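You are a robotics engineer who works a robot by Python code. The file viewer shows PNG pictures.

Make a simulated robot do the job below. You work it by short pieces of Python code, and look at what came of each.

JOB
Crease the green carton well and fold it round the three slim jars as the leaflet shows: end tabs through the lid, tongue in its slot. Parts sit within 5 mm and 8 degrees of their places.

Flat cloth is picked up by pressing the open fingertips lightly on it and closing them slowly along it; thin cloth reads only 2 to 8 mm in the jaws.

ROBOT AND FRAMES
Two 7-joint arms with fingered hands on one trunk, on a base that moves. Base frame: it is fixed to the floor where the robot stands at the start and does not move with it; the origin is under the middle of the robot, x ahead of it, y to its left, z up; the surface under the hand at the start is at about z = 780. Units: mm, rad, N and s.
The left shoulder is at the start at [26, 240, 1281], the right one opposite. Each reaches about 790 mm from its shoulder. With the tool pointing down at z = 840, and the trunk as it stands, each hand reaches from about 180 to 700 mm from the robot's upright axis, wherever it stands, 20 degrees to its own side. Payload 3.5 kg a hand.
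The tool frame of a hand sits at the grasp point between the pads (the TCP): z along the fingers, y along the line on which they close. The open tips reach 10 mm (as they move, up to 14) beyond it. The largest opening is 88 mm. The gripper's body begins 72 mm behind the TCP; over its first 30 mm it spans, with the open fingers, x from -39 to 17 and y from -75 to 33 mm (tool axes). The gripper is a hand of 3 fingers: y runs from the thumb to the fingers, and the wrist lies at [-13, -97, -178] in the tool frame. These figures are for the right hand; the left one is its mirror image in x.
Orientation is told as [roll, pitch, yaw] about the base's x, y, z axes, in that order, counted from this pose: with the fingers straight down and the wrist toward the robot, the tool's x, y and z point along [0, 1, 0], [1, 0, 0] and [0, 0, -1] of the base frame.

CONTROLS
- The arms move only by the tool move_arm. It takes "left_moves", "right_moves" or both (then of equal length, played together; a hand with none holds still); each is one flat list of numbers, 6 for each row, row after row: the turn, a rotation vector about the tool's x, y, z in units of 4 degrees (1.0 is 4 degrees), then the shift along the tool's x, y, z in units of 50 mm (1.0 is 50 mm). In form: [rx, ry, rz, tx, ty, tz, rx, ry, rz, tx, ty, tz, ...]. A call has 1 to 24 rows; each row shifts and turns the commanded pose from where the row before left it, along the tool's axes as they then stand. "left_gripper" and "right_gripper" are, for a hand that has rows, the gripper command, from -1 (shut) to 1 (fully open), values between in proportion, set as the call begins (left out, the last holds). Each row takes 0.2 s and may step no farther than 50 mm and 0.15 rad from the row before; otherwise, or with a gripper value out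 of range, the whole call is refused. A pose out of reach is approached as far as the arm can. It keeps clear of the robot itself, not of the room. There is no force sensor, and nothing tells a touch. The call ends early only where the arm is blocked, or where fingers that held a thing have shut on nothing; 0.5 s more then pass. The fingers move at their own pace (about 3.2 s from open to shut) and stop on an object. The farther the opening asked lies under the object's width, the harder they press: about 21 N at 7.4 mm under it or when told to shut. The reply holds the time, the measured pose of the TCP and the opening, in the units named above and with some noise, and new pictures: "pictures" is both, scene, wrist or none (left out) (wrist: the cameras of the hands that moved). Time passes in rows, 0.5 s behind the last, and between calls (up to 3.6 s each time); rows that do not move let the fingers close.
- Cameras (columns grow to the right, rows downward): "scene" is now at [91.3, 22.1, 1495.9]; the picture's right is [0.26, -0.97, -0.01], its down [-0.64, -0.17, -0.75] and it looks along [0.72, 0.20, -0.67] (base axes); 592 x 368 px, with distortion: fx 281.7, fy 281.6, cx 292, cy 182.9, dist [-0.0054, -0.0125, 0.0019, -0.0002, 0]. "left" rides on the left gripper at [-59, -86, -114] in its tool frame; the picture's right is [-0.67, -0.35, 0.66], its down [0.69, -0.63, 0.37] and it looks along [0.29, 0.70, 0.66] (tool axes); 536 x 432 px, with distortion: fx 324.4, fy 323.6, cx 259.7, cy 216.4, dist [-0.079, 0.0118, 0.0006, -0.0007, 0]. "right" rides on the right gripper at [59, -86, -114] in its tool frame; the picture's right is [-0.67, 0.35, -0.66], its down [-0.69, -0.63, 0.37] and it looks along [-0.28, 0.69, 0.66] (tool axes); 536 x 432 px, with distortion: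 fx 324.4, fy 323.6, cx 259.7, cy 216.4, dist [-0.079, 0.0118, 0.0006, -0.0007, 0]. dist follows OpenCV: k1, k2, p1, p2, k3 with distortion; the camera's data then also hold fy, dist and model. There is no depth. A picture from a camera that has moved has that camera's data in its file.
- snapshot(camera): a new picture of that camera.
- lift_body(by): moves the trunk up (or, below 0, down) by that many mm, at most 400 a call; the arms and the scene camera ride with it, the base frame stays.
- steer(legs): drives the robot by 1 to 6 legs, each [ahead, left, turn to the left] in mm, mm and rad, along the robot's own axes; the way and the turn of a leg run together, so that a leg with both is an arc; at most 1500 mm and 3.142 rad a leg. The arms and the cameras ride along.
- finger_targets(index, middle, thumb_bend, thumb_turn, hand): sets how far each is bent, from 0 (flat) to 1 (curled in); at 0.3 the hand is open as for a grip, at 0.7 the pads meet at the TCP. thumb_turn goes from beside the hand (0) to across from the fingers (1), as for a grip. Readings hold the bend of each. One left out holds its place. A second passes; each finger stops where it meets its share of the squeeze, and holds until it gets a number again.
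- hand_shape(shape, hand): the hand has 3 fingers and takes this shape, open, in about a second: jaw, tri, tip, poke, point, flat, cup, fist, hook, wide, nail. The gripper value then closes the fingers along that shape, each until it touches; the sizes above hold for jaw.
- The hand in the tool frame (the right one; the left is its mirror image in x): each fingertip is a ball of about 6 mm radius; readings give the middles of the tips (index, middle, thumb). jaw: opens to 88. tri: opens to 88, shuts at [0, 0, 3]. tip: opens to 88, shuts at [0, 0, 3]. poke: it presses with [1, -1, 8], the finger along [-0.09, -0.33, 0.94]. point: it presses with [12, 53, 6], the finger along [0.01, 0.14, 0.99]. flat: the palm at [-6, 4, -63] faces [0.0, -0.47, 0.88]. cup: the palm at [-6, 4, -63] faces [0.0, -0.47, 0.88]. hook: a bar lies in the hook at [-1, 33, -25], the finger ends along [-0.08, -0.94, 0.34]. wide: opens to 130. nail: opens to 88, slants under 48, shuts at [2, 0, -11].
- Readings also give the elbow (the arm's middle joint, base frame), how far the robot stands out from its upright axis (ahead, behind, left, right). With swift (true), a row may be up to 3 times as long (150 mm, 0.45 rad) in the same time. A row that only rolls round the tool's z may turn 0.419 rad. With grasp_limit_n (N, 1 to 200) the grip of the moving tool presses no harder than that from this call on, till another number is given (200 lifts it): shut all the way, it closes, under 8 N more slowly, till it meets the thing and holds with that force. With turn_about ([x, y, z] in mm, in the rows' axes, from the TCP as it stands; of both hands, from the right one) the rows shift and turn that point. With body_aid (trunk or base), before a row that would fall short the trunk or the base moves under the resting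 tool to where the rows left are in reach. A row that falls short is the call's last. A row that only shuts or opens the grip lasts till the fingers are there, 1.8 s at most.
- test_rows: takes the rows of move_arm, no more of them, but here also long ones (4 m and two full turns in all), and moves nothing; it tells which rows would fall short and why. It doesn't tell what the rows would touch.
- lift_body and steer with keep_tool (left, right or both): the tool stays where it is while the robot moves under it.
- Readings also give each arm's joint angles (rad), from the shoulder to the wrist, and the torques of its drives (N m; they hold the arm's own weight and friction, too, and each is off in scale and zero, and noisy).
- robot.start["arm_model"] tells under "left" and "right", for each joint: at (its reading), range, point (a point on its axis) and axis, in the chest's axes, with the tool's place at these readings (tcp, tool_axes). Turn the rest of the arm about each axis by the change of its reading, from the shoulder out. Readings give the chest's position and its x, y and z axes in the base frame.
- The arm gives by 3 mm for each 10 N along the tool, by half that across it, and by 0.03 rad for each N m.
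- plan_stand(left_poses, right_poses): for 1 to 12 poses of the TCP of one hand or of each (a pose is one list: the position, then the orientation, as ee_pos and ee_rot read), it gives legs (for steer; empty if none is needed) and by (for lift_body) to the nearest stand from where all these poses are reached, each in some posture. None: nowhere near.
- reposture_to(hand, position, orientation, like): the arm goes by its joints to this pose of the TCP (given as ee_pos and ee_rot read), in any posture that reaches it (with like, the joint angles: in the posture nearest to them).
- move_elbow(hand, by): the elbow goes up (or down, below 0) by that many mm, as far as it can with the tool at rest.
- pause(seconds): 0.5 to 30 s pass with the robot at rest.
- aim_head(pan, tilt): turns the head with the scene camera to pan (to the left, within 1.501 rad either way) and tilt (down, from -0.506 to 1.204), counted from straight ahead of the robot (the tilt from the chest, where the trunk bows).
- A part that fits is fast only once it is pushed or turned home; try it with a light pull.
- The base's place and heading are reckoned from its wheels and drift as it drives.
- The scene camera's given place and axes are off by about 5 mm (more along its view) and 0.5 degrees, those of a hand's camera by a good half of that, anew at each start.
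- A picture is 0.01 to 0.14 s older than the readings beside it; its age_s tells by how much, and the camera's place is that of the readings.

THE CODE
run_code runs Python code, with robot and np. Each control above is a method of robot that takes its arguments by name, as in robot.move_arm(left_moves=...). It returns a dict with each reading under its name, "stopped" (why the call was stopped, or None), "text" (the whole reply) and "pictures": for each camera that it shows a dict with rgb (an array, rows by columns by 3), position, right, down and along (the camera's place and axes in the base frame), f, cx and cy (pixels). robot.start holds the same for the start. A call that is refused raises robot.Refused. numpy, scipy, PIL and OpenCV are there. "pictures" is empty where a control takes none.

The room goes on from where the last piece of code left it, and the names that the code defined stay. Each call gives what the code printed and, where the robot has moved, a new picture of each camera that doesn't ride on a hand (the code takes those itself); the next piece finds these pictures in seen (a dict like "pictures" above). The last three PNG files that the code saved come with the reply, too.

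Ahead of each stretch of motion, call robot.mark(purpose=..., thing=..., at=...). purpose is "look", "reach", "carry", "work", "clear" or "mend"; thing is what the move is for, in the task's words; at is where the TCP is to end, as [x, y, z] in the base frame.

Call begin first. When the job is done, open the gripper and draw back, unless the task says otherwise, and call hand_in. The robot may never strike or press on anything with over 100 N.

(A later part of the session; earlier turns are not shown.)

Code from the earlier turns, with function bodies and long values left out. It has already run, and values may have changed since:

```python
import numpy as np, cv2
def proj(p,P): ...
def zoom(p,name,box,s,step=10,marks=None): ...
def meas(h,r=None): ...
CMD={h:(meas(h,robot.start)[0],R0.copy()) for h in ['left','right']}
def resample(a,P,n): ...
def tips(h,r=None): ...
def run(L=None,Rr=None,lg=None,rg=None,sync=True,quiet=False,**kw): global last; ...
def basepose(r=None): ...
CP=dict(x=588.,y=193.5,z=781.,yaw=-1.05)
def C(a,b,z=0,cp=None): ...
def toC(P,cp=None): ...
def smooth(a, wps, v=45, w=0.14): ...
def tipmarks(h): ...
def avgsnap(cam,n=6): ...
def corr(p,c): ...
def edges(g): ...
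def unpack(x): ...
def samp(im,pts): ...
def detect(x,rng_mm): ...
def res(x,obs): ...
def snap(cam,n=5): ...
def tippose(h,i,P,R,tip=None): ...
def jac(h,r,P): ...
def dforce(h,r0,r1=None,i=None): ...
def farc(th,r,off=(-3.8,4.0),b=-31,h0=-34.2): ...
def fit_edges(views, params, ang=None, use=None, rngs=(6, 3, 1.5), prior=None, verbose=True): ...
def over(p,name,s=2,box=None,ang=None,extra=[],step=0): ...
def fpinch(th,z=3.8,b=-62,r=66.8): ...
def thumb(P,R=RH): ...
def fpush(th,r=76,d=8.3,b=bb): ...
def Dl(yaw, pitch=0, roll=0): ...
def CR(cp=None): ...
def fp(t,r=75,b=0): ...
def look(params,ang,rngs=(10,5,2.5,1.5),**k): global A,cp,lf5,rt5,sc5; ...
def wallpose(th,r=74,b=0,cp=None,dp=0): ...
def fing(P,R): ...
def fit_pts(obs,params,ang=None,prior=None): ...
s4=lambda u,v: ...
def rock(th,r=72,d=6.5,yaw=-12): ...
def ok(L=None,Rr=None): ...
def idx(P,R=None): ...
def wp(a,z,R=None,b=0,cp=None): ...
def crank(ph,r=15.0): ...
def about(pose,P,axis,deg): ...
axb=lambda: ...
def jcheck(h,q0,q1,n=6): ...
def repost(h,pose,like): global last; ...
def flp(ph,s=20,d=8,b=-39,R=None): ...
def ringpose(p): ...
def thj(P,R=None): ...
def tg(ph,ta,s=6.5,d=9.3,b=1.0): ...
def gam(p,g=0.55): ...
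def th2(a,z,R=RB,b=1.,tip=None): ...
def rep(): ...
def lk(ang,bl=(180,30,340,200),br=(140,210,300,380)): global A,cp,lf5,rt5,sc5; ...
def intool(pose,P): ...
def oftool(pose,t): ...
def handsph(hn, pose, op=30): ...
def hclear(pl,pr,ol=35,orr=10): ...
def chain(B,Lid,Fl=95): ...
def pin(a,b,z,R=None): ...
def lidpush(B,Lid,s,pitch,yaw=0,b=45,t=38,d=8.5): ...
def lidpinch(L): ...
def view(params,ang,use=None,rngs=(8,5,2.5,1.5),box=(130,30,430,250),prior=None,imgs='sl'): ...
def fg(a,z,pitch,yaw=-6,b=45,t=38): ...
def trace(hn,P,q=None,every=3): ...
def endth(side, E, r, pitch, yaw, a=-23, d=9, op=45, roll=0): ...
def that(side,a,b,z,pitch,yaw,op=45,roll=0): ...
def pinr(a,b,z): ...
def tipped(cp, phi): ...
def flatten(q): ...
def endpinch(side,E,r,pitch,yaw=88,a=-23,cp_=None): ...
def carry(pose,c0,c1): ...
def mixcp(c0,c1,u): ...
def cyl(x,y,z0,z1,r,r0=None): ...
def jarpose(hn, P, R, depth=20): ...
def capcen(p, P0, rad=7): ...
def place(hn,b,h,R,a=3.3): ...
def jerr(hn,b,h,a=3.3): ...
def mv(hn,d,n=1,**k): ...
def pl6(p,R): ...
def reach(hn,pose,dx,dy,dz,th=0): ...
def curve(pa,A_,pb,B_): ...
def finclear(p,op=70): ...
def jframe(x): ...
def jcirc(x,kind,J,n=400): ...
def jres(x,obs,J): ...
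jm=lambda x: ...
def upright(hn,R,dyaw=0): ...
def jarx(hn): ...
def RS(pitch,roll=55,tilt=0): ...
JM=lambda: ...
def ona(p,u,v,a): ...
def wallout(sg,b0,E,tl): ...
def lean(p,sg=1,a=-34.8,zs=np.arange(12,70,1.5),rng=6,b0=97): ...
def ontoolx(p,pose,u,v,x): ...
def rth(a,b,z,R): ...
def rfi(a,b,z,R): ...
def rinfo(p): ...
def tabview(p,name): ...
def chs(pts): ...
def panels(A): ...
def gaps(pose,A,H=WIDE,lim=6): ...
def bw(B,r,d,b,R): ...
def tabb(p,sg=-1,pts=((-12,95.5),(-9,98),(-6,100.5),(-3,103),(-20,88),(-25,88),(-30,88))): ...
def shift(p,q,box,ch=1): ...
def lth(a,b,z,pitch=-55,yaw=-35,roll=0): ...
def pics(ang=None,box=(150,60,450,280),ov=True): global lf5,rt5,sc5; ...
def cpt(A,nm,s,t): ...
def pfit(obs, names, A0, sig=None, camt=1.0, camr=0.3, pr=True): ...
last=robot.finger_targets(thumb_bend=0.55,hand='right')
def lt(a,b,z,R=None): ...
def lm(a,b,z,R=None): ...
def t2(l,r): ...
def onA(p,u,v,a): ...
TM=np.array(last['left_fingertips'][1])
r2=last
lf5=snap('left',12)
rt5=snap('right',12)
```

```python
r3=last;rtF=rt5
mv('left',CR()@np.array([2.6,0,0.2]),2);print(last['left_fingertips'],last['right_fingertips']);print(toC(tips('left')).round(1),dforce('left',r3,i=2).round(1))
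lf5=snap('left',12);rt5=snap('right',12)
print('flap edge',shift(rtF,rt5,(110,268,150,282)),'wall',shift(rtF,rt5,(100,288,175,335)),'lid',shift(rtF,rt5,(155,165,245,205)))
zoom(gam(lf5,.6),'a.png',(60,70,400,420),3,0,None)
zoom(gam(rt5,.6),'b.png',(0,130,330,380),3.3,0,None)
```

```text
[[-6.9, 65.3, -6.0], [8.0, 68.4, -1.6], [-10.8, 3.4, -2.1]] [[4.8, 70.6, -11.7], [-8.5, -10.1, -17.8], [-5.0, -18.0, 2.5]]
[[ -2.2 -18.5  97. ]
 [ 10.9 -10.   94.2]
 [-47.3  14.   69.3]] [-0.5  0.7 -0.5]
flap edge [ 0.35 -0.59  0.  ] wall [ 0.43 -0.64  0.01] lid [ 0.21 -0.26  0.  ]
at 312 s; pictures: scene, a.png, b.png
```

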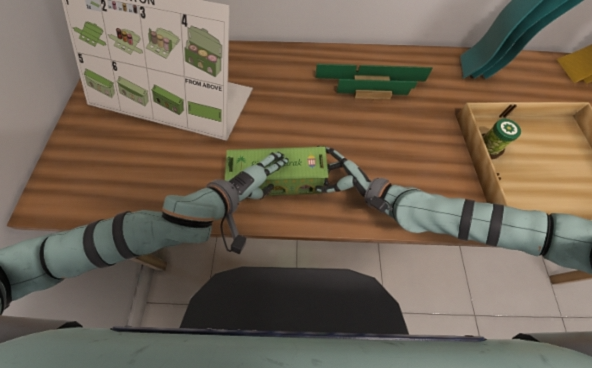

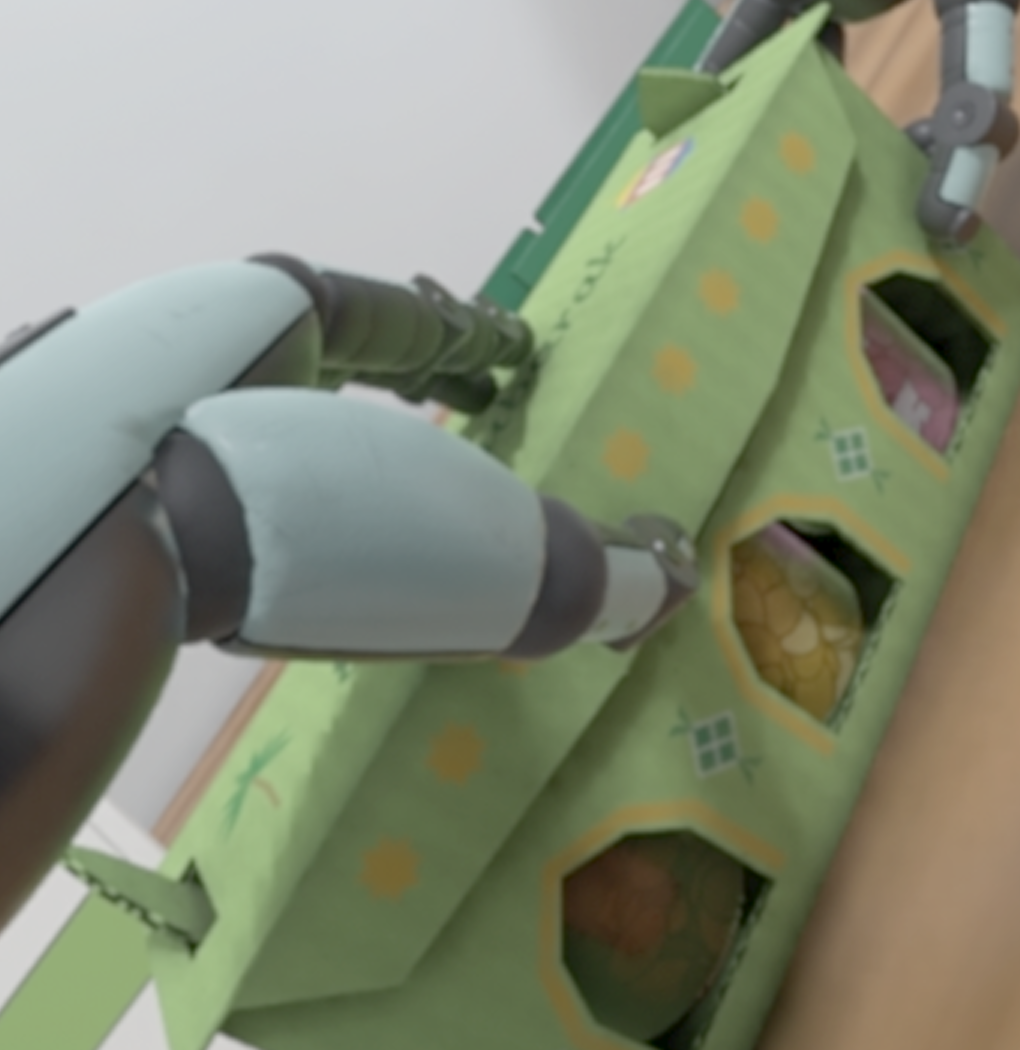

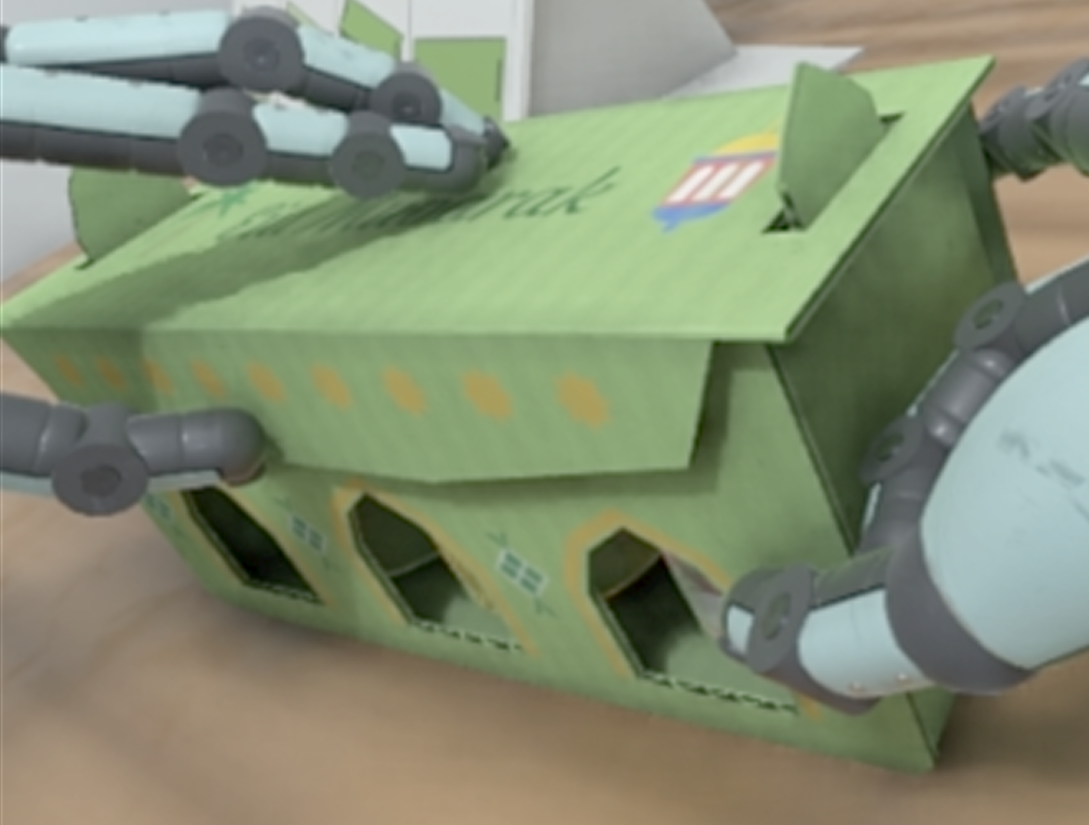

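```python
TL=np.array([-5.5,2.3,-1.3]);off=toC(CMD['left'][0])-toC(meas('left')[0]);print(off.round(1));off=off*0.6
Ru=Dl(CP['yaw']-40,-45,0)
PL5=smooth(CMD['left'],[lt(-52,21,70,Dl(CP['yaw']-40,-25,0)),lt(-53,33,57,Dl(CP['yaw']-40,-40,0)),lt(-46,40,52,Ru)],v=7,w=.1)
for p in PL5: print(toC(oftool(p,TL)).round(),toC(oftool(p,TM)).round())
ok(PL5);rtG=rt5
robot.mark(purpose='work',thing='light pull on the lid, to try the tongue in its slot',at=list(map(float,PL5[-1][0]+[0,0,8])))
run(L=PL5,quiet=True);print(last['left_fingertips'],last['right_fingertips']);print(toC(tips('left')).round(1))
lf5=snap('left',12);rt5=snap('right',12)
print('flap edge',shift(rtG,rt5,(110,268,150,282)),'wall',shift(rtG,rt5,(130,288,175,335)),'lid',shift(rtG,rt5,(155,165,245,205)))
zoom(gam(lf5,.6),'a.png',(60,40,440,400),2.8,0,None)
zoom(gam(rt5,.6),'b.png',(0,130,330,380),3.3,0,None)
c=proj(lf5,np.array([C(-38,0,58)]))[0];zoom(gam(lf5,.45),'c.png',(c[0]-45,c[1]-45,c[0]+45,c[1]+45),11,0,None)
```

```text
[ 1.7  0.7 -1.2]
[-49.  20.  69.] [ 7. -8. 96.]
[-51.  23.  68.] [ 3. -4. 99.]
[-52.  28.  63.] [-0.  2. 99.]
[-52.  32.  58.] [-3.  9. 98.]
[-50.  37.  54.] [-3. 15. 98.]
[-45.  40.  51.] [ 0. 20. 98.]
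[[-6.9, 65.3, -6.0], [10.2, 68.6, -0.5], [-21.3, -3.3, -0.8]] [[4.8, 70.6, -11.7], [-8.2, -9.1, -17.1], [-6.2, -17.8, 3.7]]
[[-15.   11.  100. ]
 [  0.7  20.2  98.5]
 [-58.7  28.6  47.8]]
flap edge [ 0.43 -0.79  0.  ] wall [ 0.26 -0.91  0.01] lid [ 0.01 -0.6  -0.03]
at 314 s; pictures: scene, a.png, b.png, c.png
```

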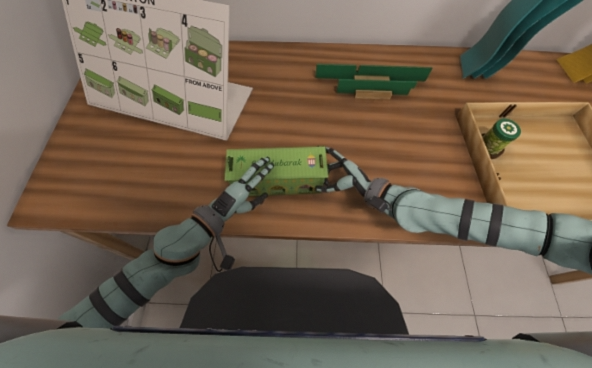

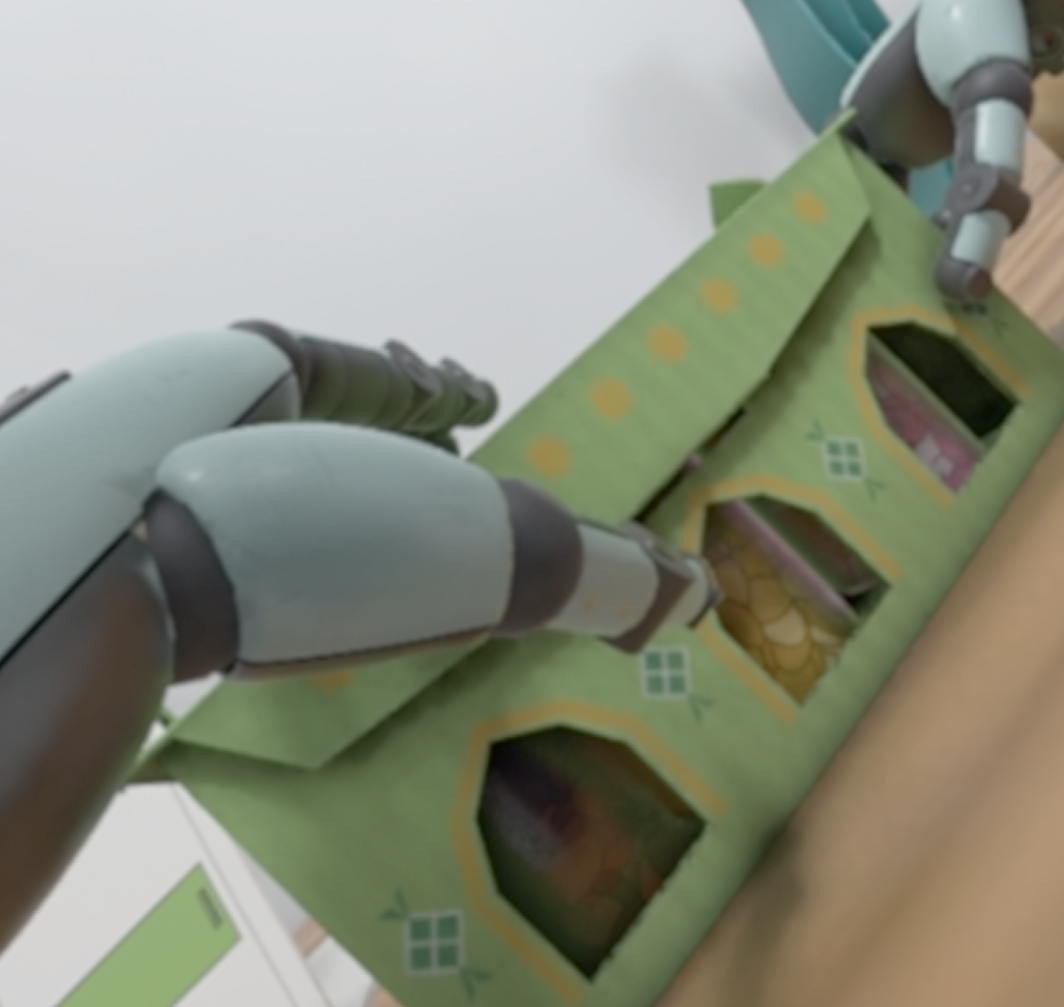

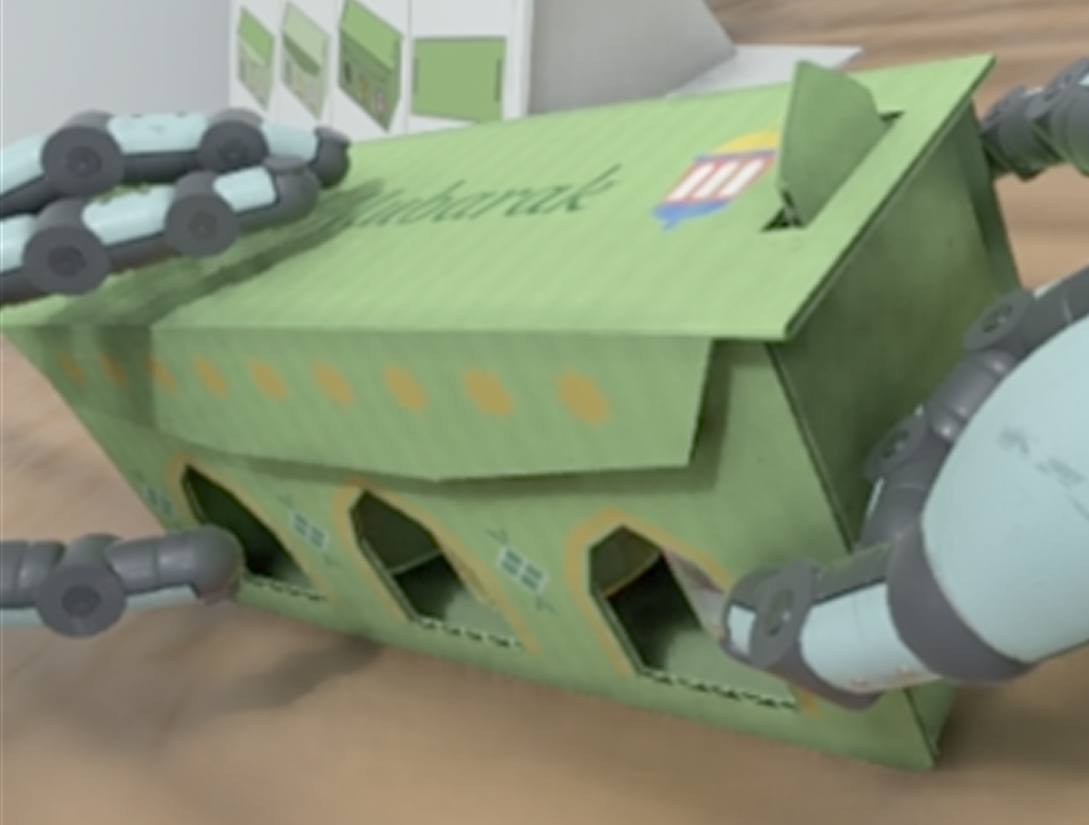

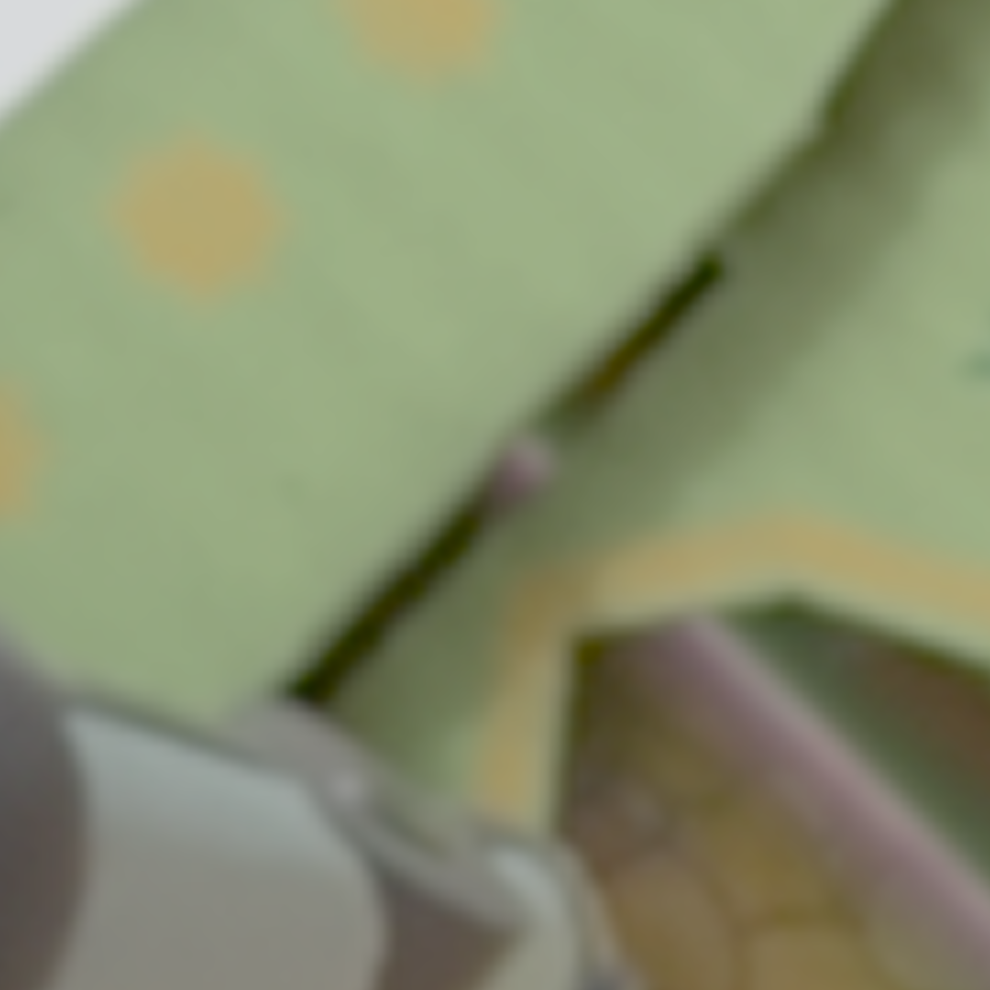

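```python
print(last['left_bend'])
rtH=rt5
last=robot.finger_targets(thumb_bend=0.76,thumb_turn=1.0,hand='left');print(last['left_fingertips'],last['left_bend'],last['right_fingertips']);print(toC(tips('left')).round(1))
lf5=snap('left',8);rt5=snap('right',8)
print('flap edge',shift(rtH,rt5,(110,268,150,282)),'wall',shift(rtH,rt5,(130,288,175,335)),'lid',shift(rtH,rt5,(155,165,245,205)))
zoom(gam(lf5,.6),'a.png',(60,40,440,400),2.8,0,tipmarks('left'))
zoom(gam(rt5,.6),'b.png',(0,130,330,380),3.3,0,tipmarks('left'))
```

```text
[0.16, 0.17, 0.79, 0.64]
[[-6.9, 65.3, -6.0], [10.2, 68.6, -0.5], [-23.9, -5.7, -0.2]] [0.16, 0.17, 0.78, 0.62] [[4.8, 70.6, -11.7], [-8.2, -9.1, -17.1], [-6.2, -17.8, 3.7]]
[[-14.6  10.9 100.1]
 [  1.1  20.1  98.5]
 [-61.1  27.3  45.8]]
flap edge [-0.03 -0.01  0.03] wall [-0.04  0.04  0.04] lid [-0.   -0.07  0.03]
at 315 s; pictures: scene, a.png, b.png
```

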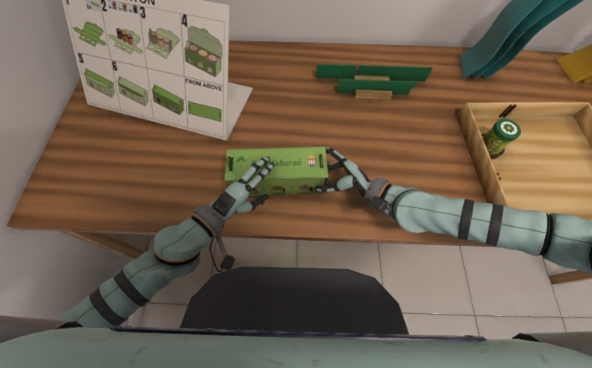

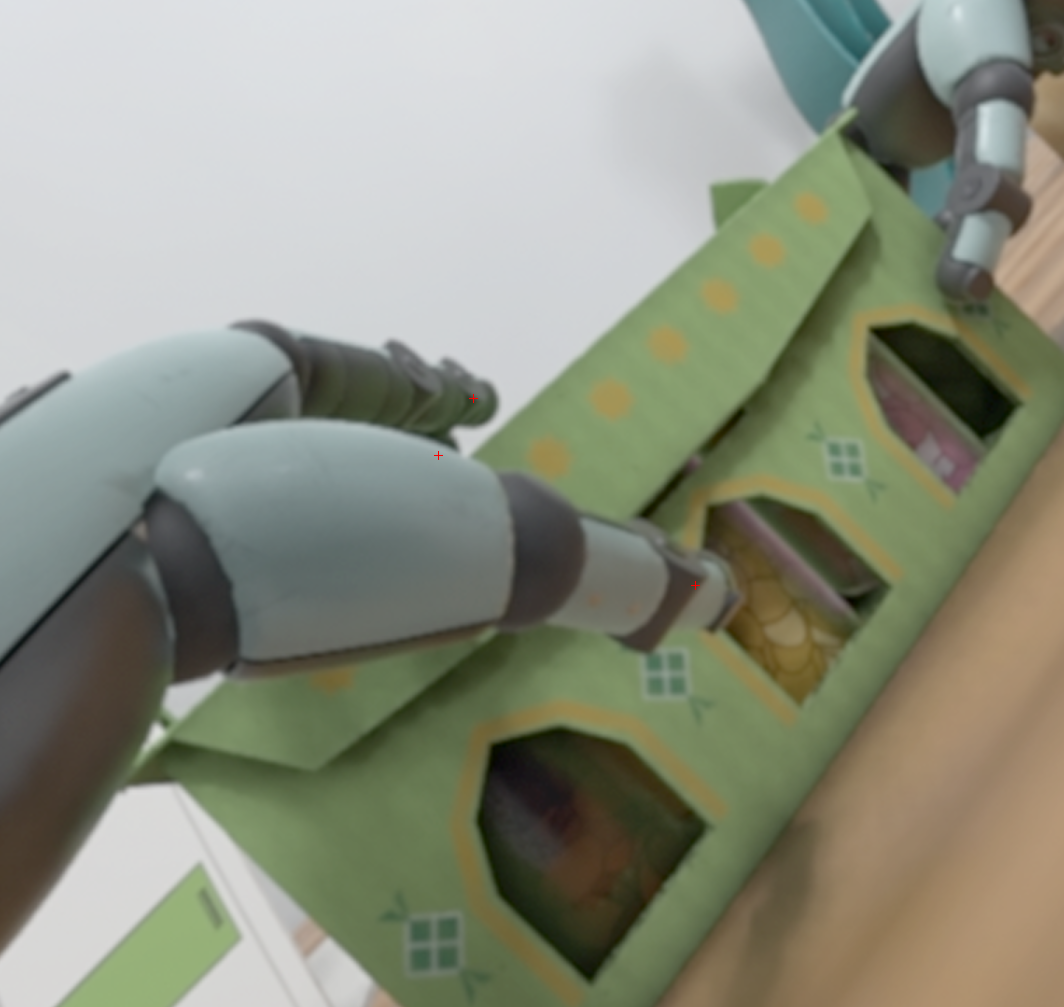

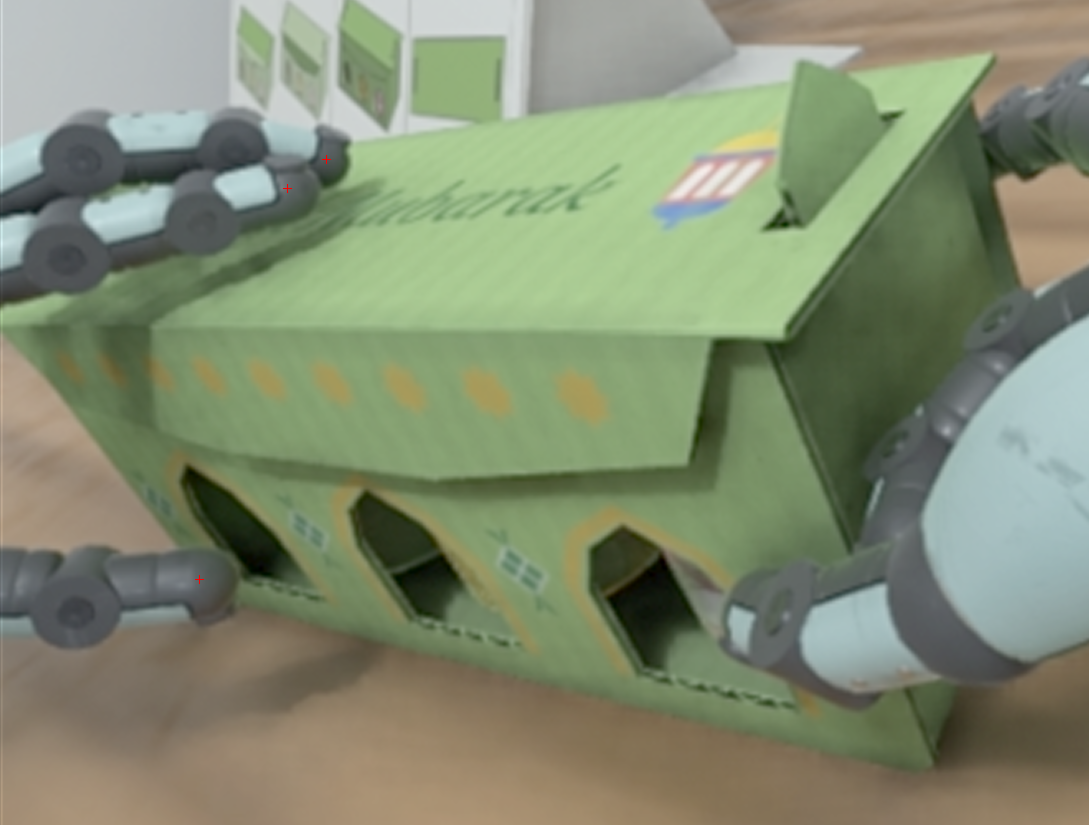

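```python
TL=np.array([0,-28.3,3.]);Ru=Dl(CP['yaw']-40,-55,0)
PL6=[(CMD['left'][0]+CR()@np.array([-4,0,15.]),CMD['left'][1])]
PL6+=resample(PL6[-1],[lt(-54,38,56,Ru)],4)+resample(lt(-54,38,56,Ru),[lt(-51,38,53,Ru)],4)
for p in PL6: print(toC(oftool(p,TL)).round(),toC(oftool(p,[9,28.3,3])).round(),toC(oftool(p,[-5,28.3,3])).round(),toC(oftool(p,[13,-97,-178])).round(),oftool(p,[-59,-86,-114]).round())
ok(PL6)
run(L=PL6,lg=0.0,quiet=True);print(last['left_fingertips'],last['left_opening'],last['left_shape'],last['right_fingertips']);print(toC(tips('left')).round(1))
lf5=snap('left',8);rt5=snap('right',8)
print('flap edge',shift(rtH,rt5,(110,268,150,282)),'wall',shift(rtH,rt5,(130,288,175,335)),'lid',shift(rtH,rt5,(155,165,245,205)))
zoom(gam(lf5,.6),'a.png',(60,40,480,420),2.5,0,tipmarks('left'))
zoom(gam(rt5,.6),'b.png',(0,130,330,380),3.3,0,tipmarks('left'))
```

```text
[-60.  57.  42.] [-23.  38.  82.] [-32.  27.  82.] [-187.  180.  121.] [348. 318. 864.]
[-58.  52.  45.] [-23.  34.  87.] [-32.  24.  87.] [-187.  178.  117.] [348. 315. 862.]
[-56.  48.  48.] [-23.  31.  92.] [-32.  20.  92.] [-188.  175.  112.] [349. 311. 860.]
[-55.  43.  52.] [-23.  28.  97.] [-32.  17.  97.] [-188.  172.  107.] [350. 308. 858.]
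[-53.  38.  55.] [-22.  24. 102.] [-31.  14. 102.] [-188.  169.  103.] [351. 304. 856.]
[-52.  38.  55.] [-22.  24. 101.] [-31.  14. 101.] [-188.  169.  102.] [352. 304. 855.]
[-51.  38.  54.] [-21.  24. 100.] [-30.  14. 100.] [-187.  169.  101.] [353. 304. 854.]
[-51.  38.  53.] [-20.  24.  99.] [-29.  14.  99.] [-186.  169.  101.] [353. 304. 854.]
[-50.  38.  52.] [-19.  24.  99.] [-28.  14.  99.] [-185.  169.  100.] [354. 304. 853.]
[[-4.6, 28.0, 2.8], [7.9, 28.2, 3.3], [-0.6, -28.9, 3.0]] 42.8 jaw [[4.8, 70.6, -11.7], [-8.2, -9.1, -17.1], [-6.2, -17.8, 3.7]]
[[-28.7  14.   99.2]
 [-20.3  23.2  99.1]
 [-51.2  38.   52.5]]
flap edge [-0.06 -0.04  0.01] wall [-0.07 -0.07  0.01] lid [-0.11 -0.15  0.  ]
at 317 s; pictures: scene, a.png, b.png
```

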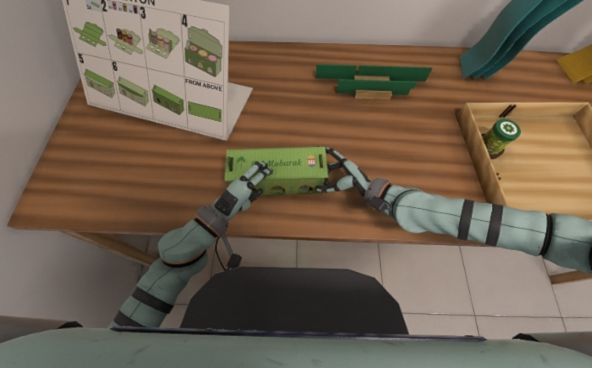

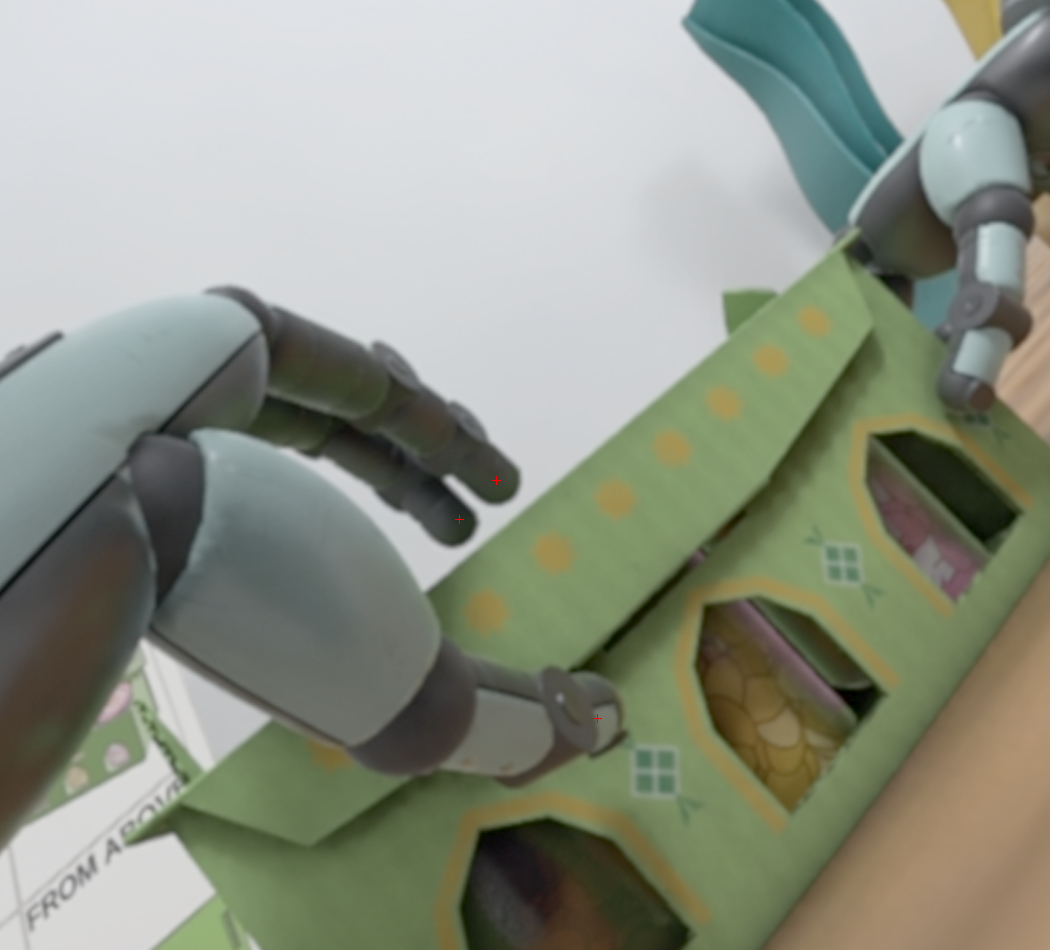

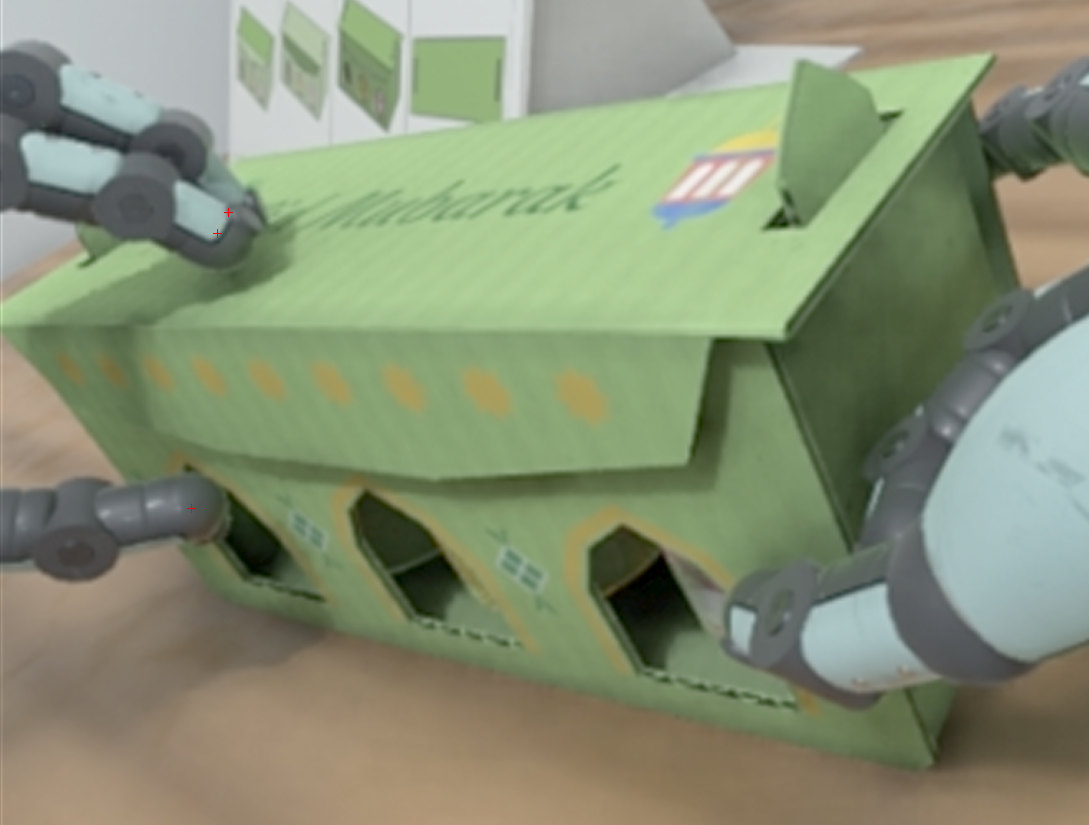

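```python
print('win',t2((60+708/2.5,40+604/2.5),(366/3.3,130+490/3.3)))
rtH=rt5;r4=last
p0=CMD['left'];P=resample(p0,[(p0[0]+CR()@np.array([7.,0,0]),p0[1])],2);P+=resample(P[-1],[(P[-1][0]+[0,0,8.5],p0[1])],4)
ok(P)
robot.mark(purpose='work',thing='light pull on the lid, to try the tongue in its slot',at=list(map(float,P[-1][0])))
run(L=P,quiet=True);print(last['left_fingertips'],last['right_fingertips']);print(toC(tips('left')).round(1),dforce('left',r4,i=2).round(1))
lf5=snap('left',12);rt5=snap('right',8)
print('flap edge',shift(rtH,rt5,(110,262,150,282)),'wall',shift(rtH,rt5,(130,288,175,335)),'wall L',shift(rtH,rt5,(85,285,120,325)),'lid',shift(rtH,rt5,(155,165,245,205)))
zoom(gam(lf5,.6),'a.png',(60,40,480,420),2.5,0,tipmarks('left'))
zoom(gam(rt5,.6),'b.png',(0,130,330,380),3.3,0,tipmarks('left'))
c=proj(lf5,np.array([C(-38,0,58)]))[0];zoom(gam(lf5,.45),'c.png',(c[0]-45,c[1]-45,c[0]+45,c[1]+45),11,0,None)
```

```text
win (array([-38. ,   1.3,  50.4]), [array([1.4, 0.5]), array([-0.5, -1.1])])
[[-4.6, 28.0, 2.8], [7.9, 28.2, 3.3], [-0.2, -30.3, 2.1]] [[4.8, 70.6, -11.7], [-8.2, -9.1, -17.1], [-6.2, -17.8, 3.7]]
[[-21.9  14.3 106. ]
 [-13.5  23.5 105.9]
 [-45.3  39.5  58.7]] [ 2.1 -2.9 -2.4]
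flap edge [ 0.36 -0.83 -0.01] wall [ 0.31 -0.78 -0.01] wall L [ 0.38 -1.09 -0.04] lid [ 0.22 -0.46 -0.  ]
at 319 s; pictures: scene, a.png, b.png, c.png
```

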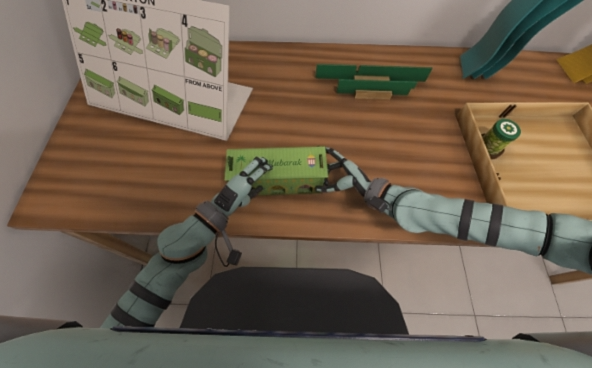

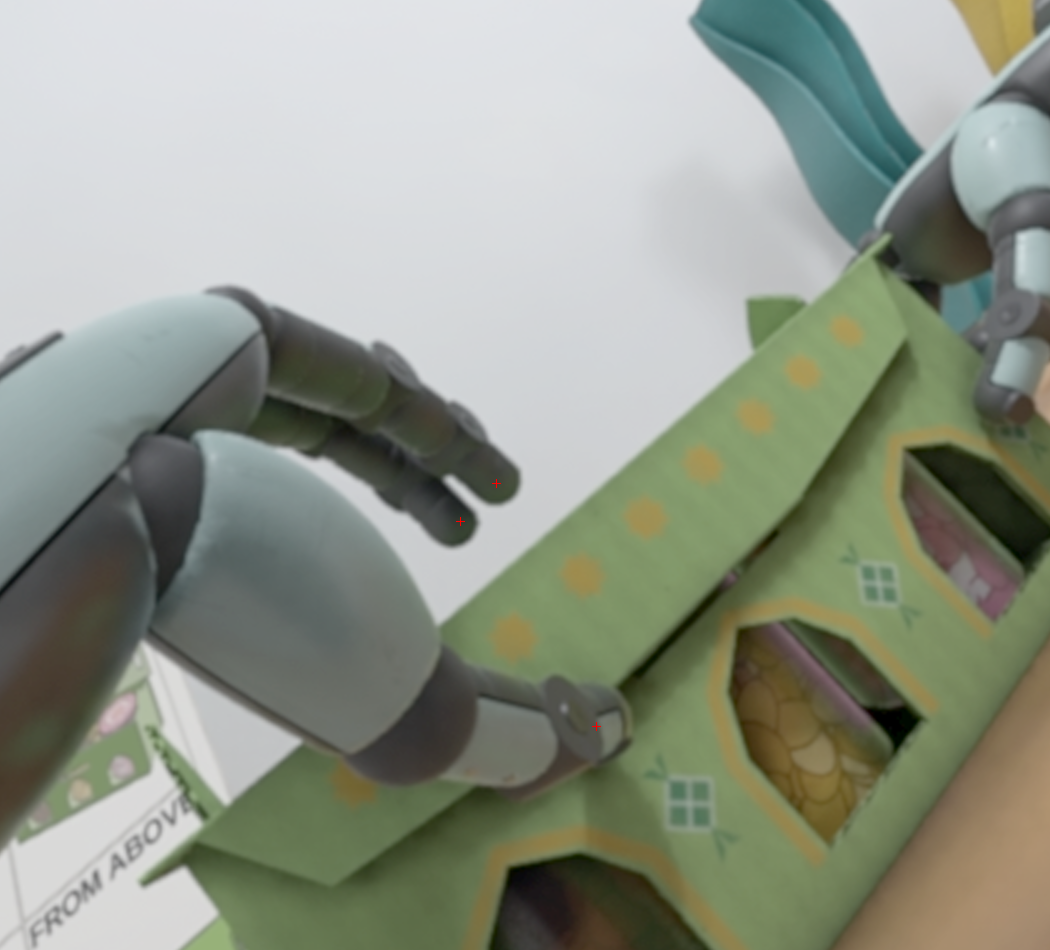

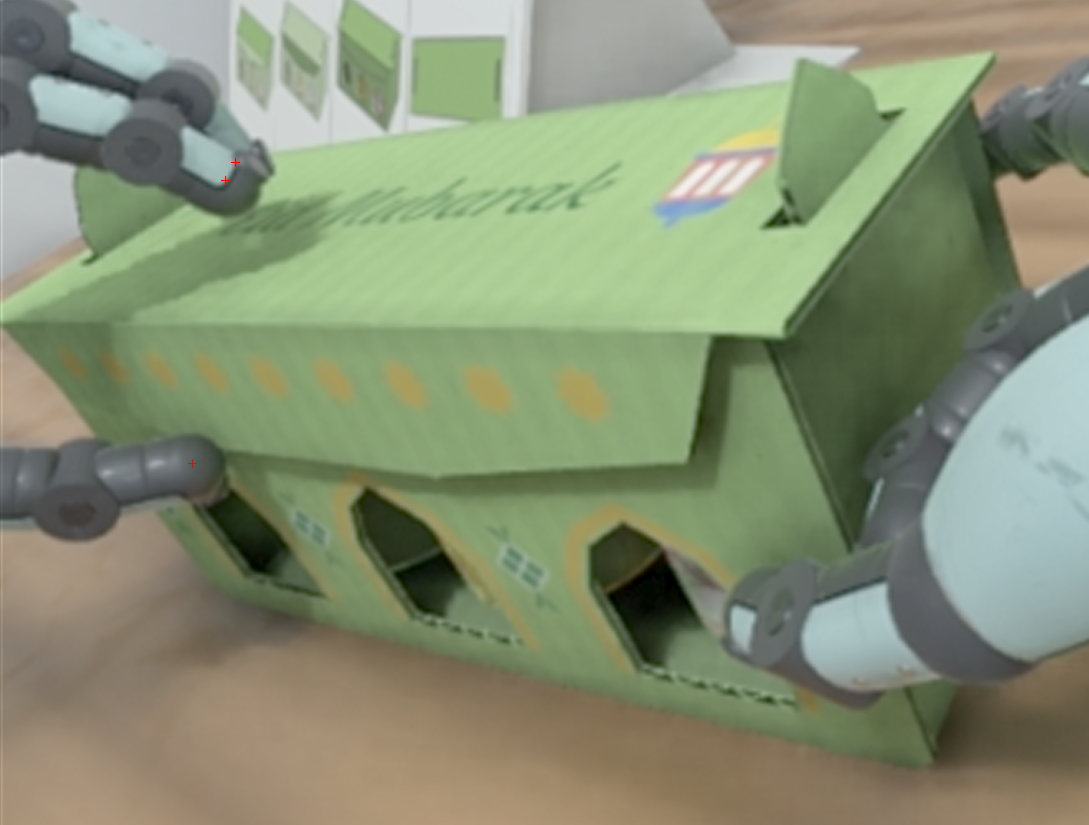

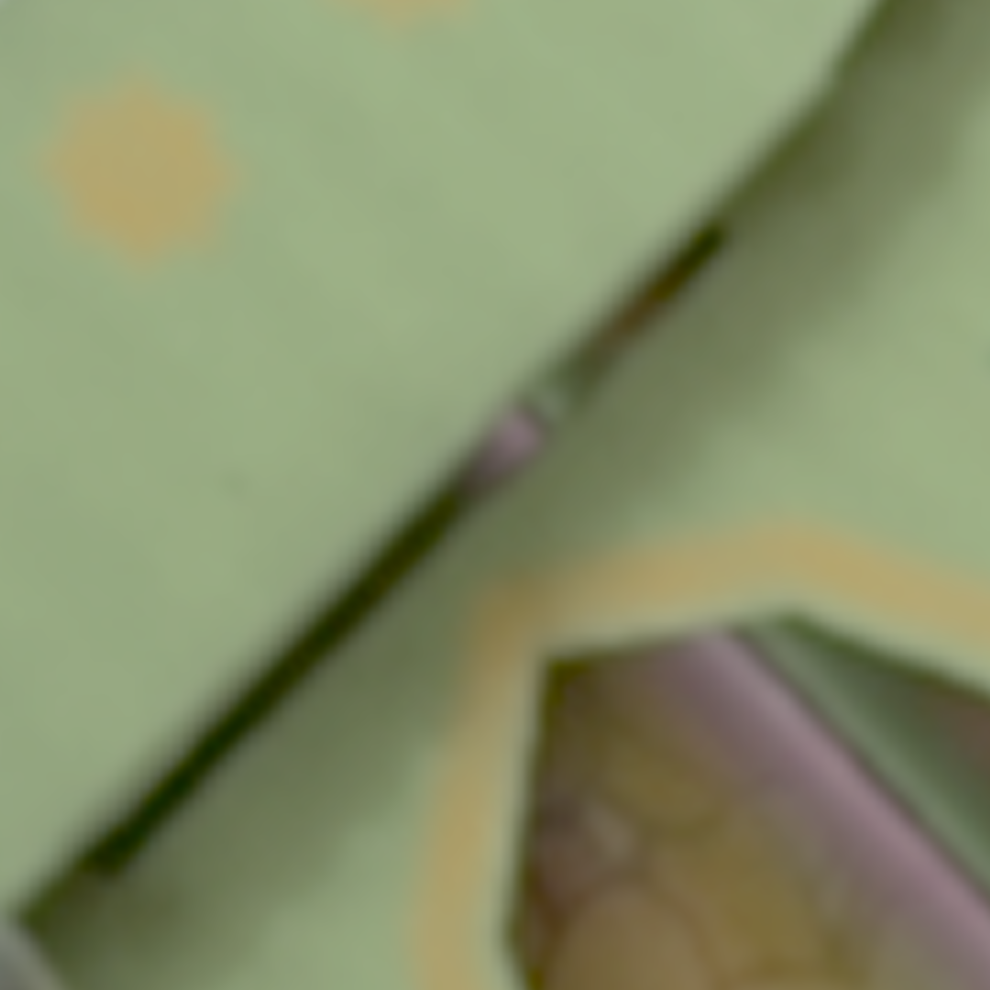

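```python
mv('left',np.array([0,0,3.5]),2);print(last['left_fingertips'],last['right_fingertips']);print(toC(tips('left')).round(1),dforce('left',r4,i=2).round(1))
lf5=snap('left',12);rt5=snap('right',8)
print('flap edge',shift(rtH,rt5,(110,262,150,282)),'wall',shift(rtH,rt5,(130,288,175,335)),'wall L',shift(rtH,rt5,(85,285,120,325)),'lid',shift(rtH,rt5,(155,165,245,205)))
zoom(gam(lf5,.6),'a.png',(60,40,480,420),2.5,0,tipmarks('left'))
zoom(gam(rt5,.6),'b.png',(0,130,330,380),3.3,0,tipmarks('left'))
```

```text
[[-4.6, 28.0, 2.8], [7.9, 28.2, 3.3], [-0.5, -26.3, 1.9]] [[4.8, 70.6, -11.7], [-8.2, -9.1, -17.1], [-6.2, -17.8, 3.7]]
[[-22.3  14.  111. ]
 [-13.9  23.2 110.9]
 [-44.2  37.7  67.1]] [ 0.5 -1.6 -0.5]
flap edge [ 1.54 -2.27  0.01] wall [ 1.12 -2.37  0.02] wall L [ 1.64 -2.85 -0.03] lid [ 0.39 -1.01  0.02]
at 320 s; pictures: scene, a.png, b.png
```

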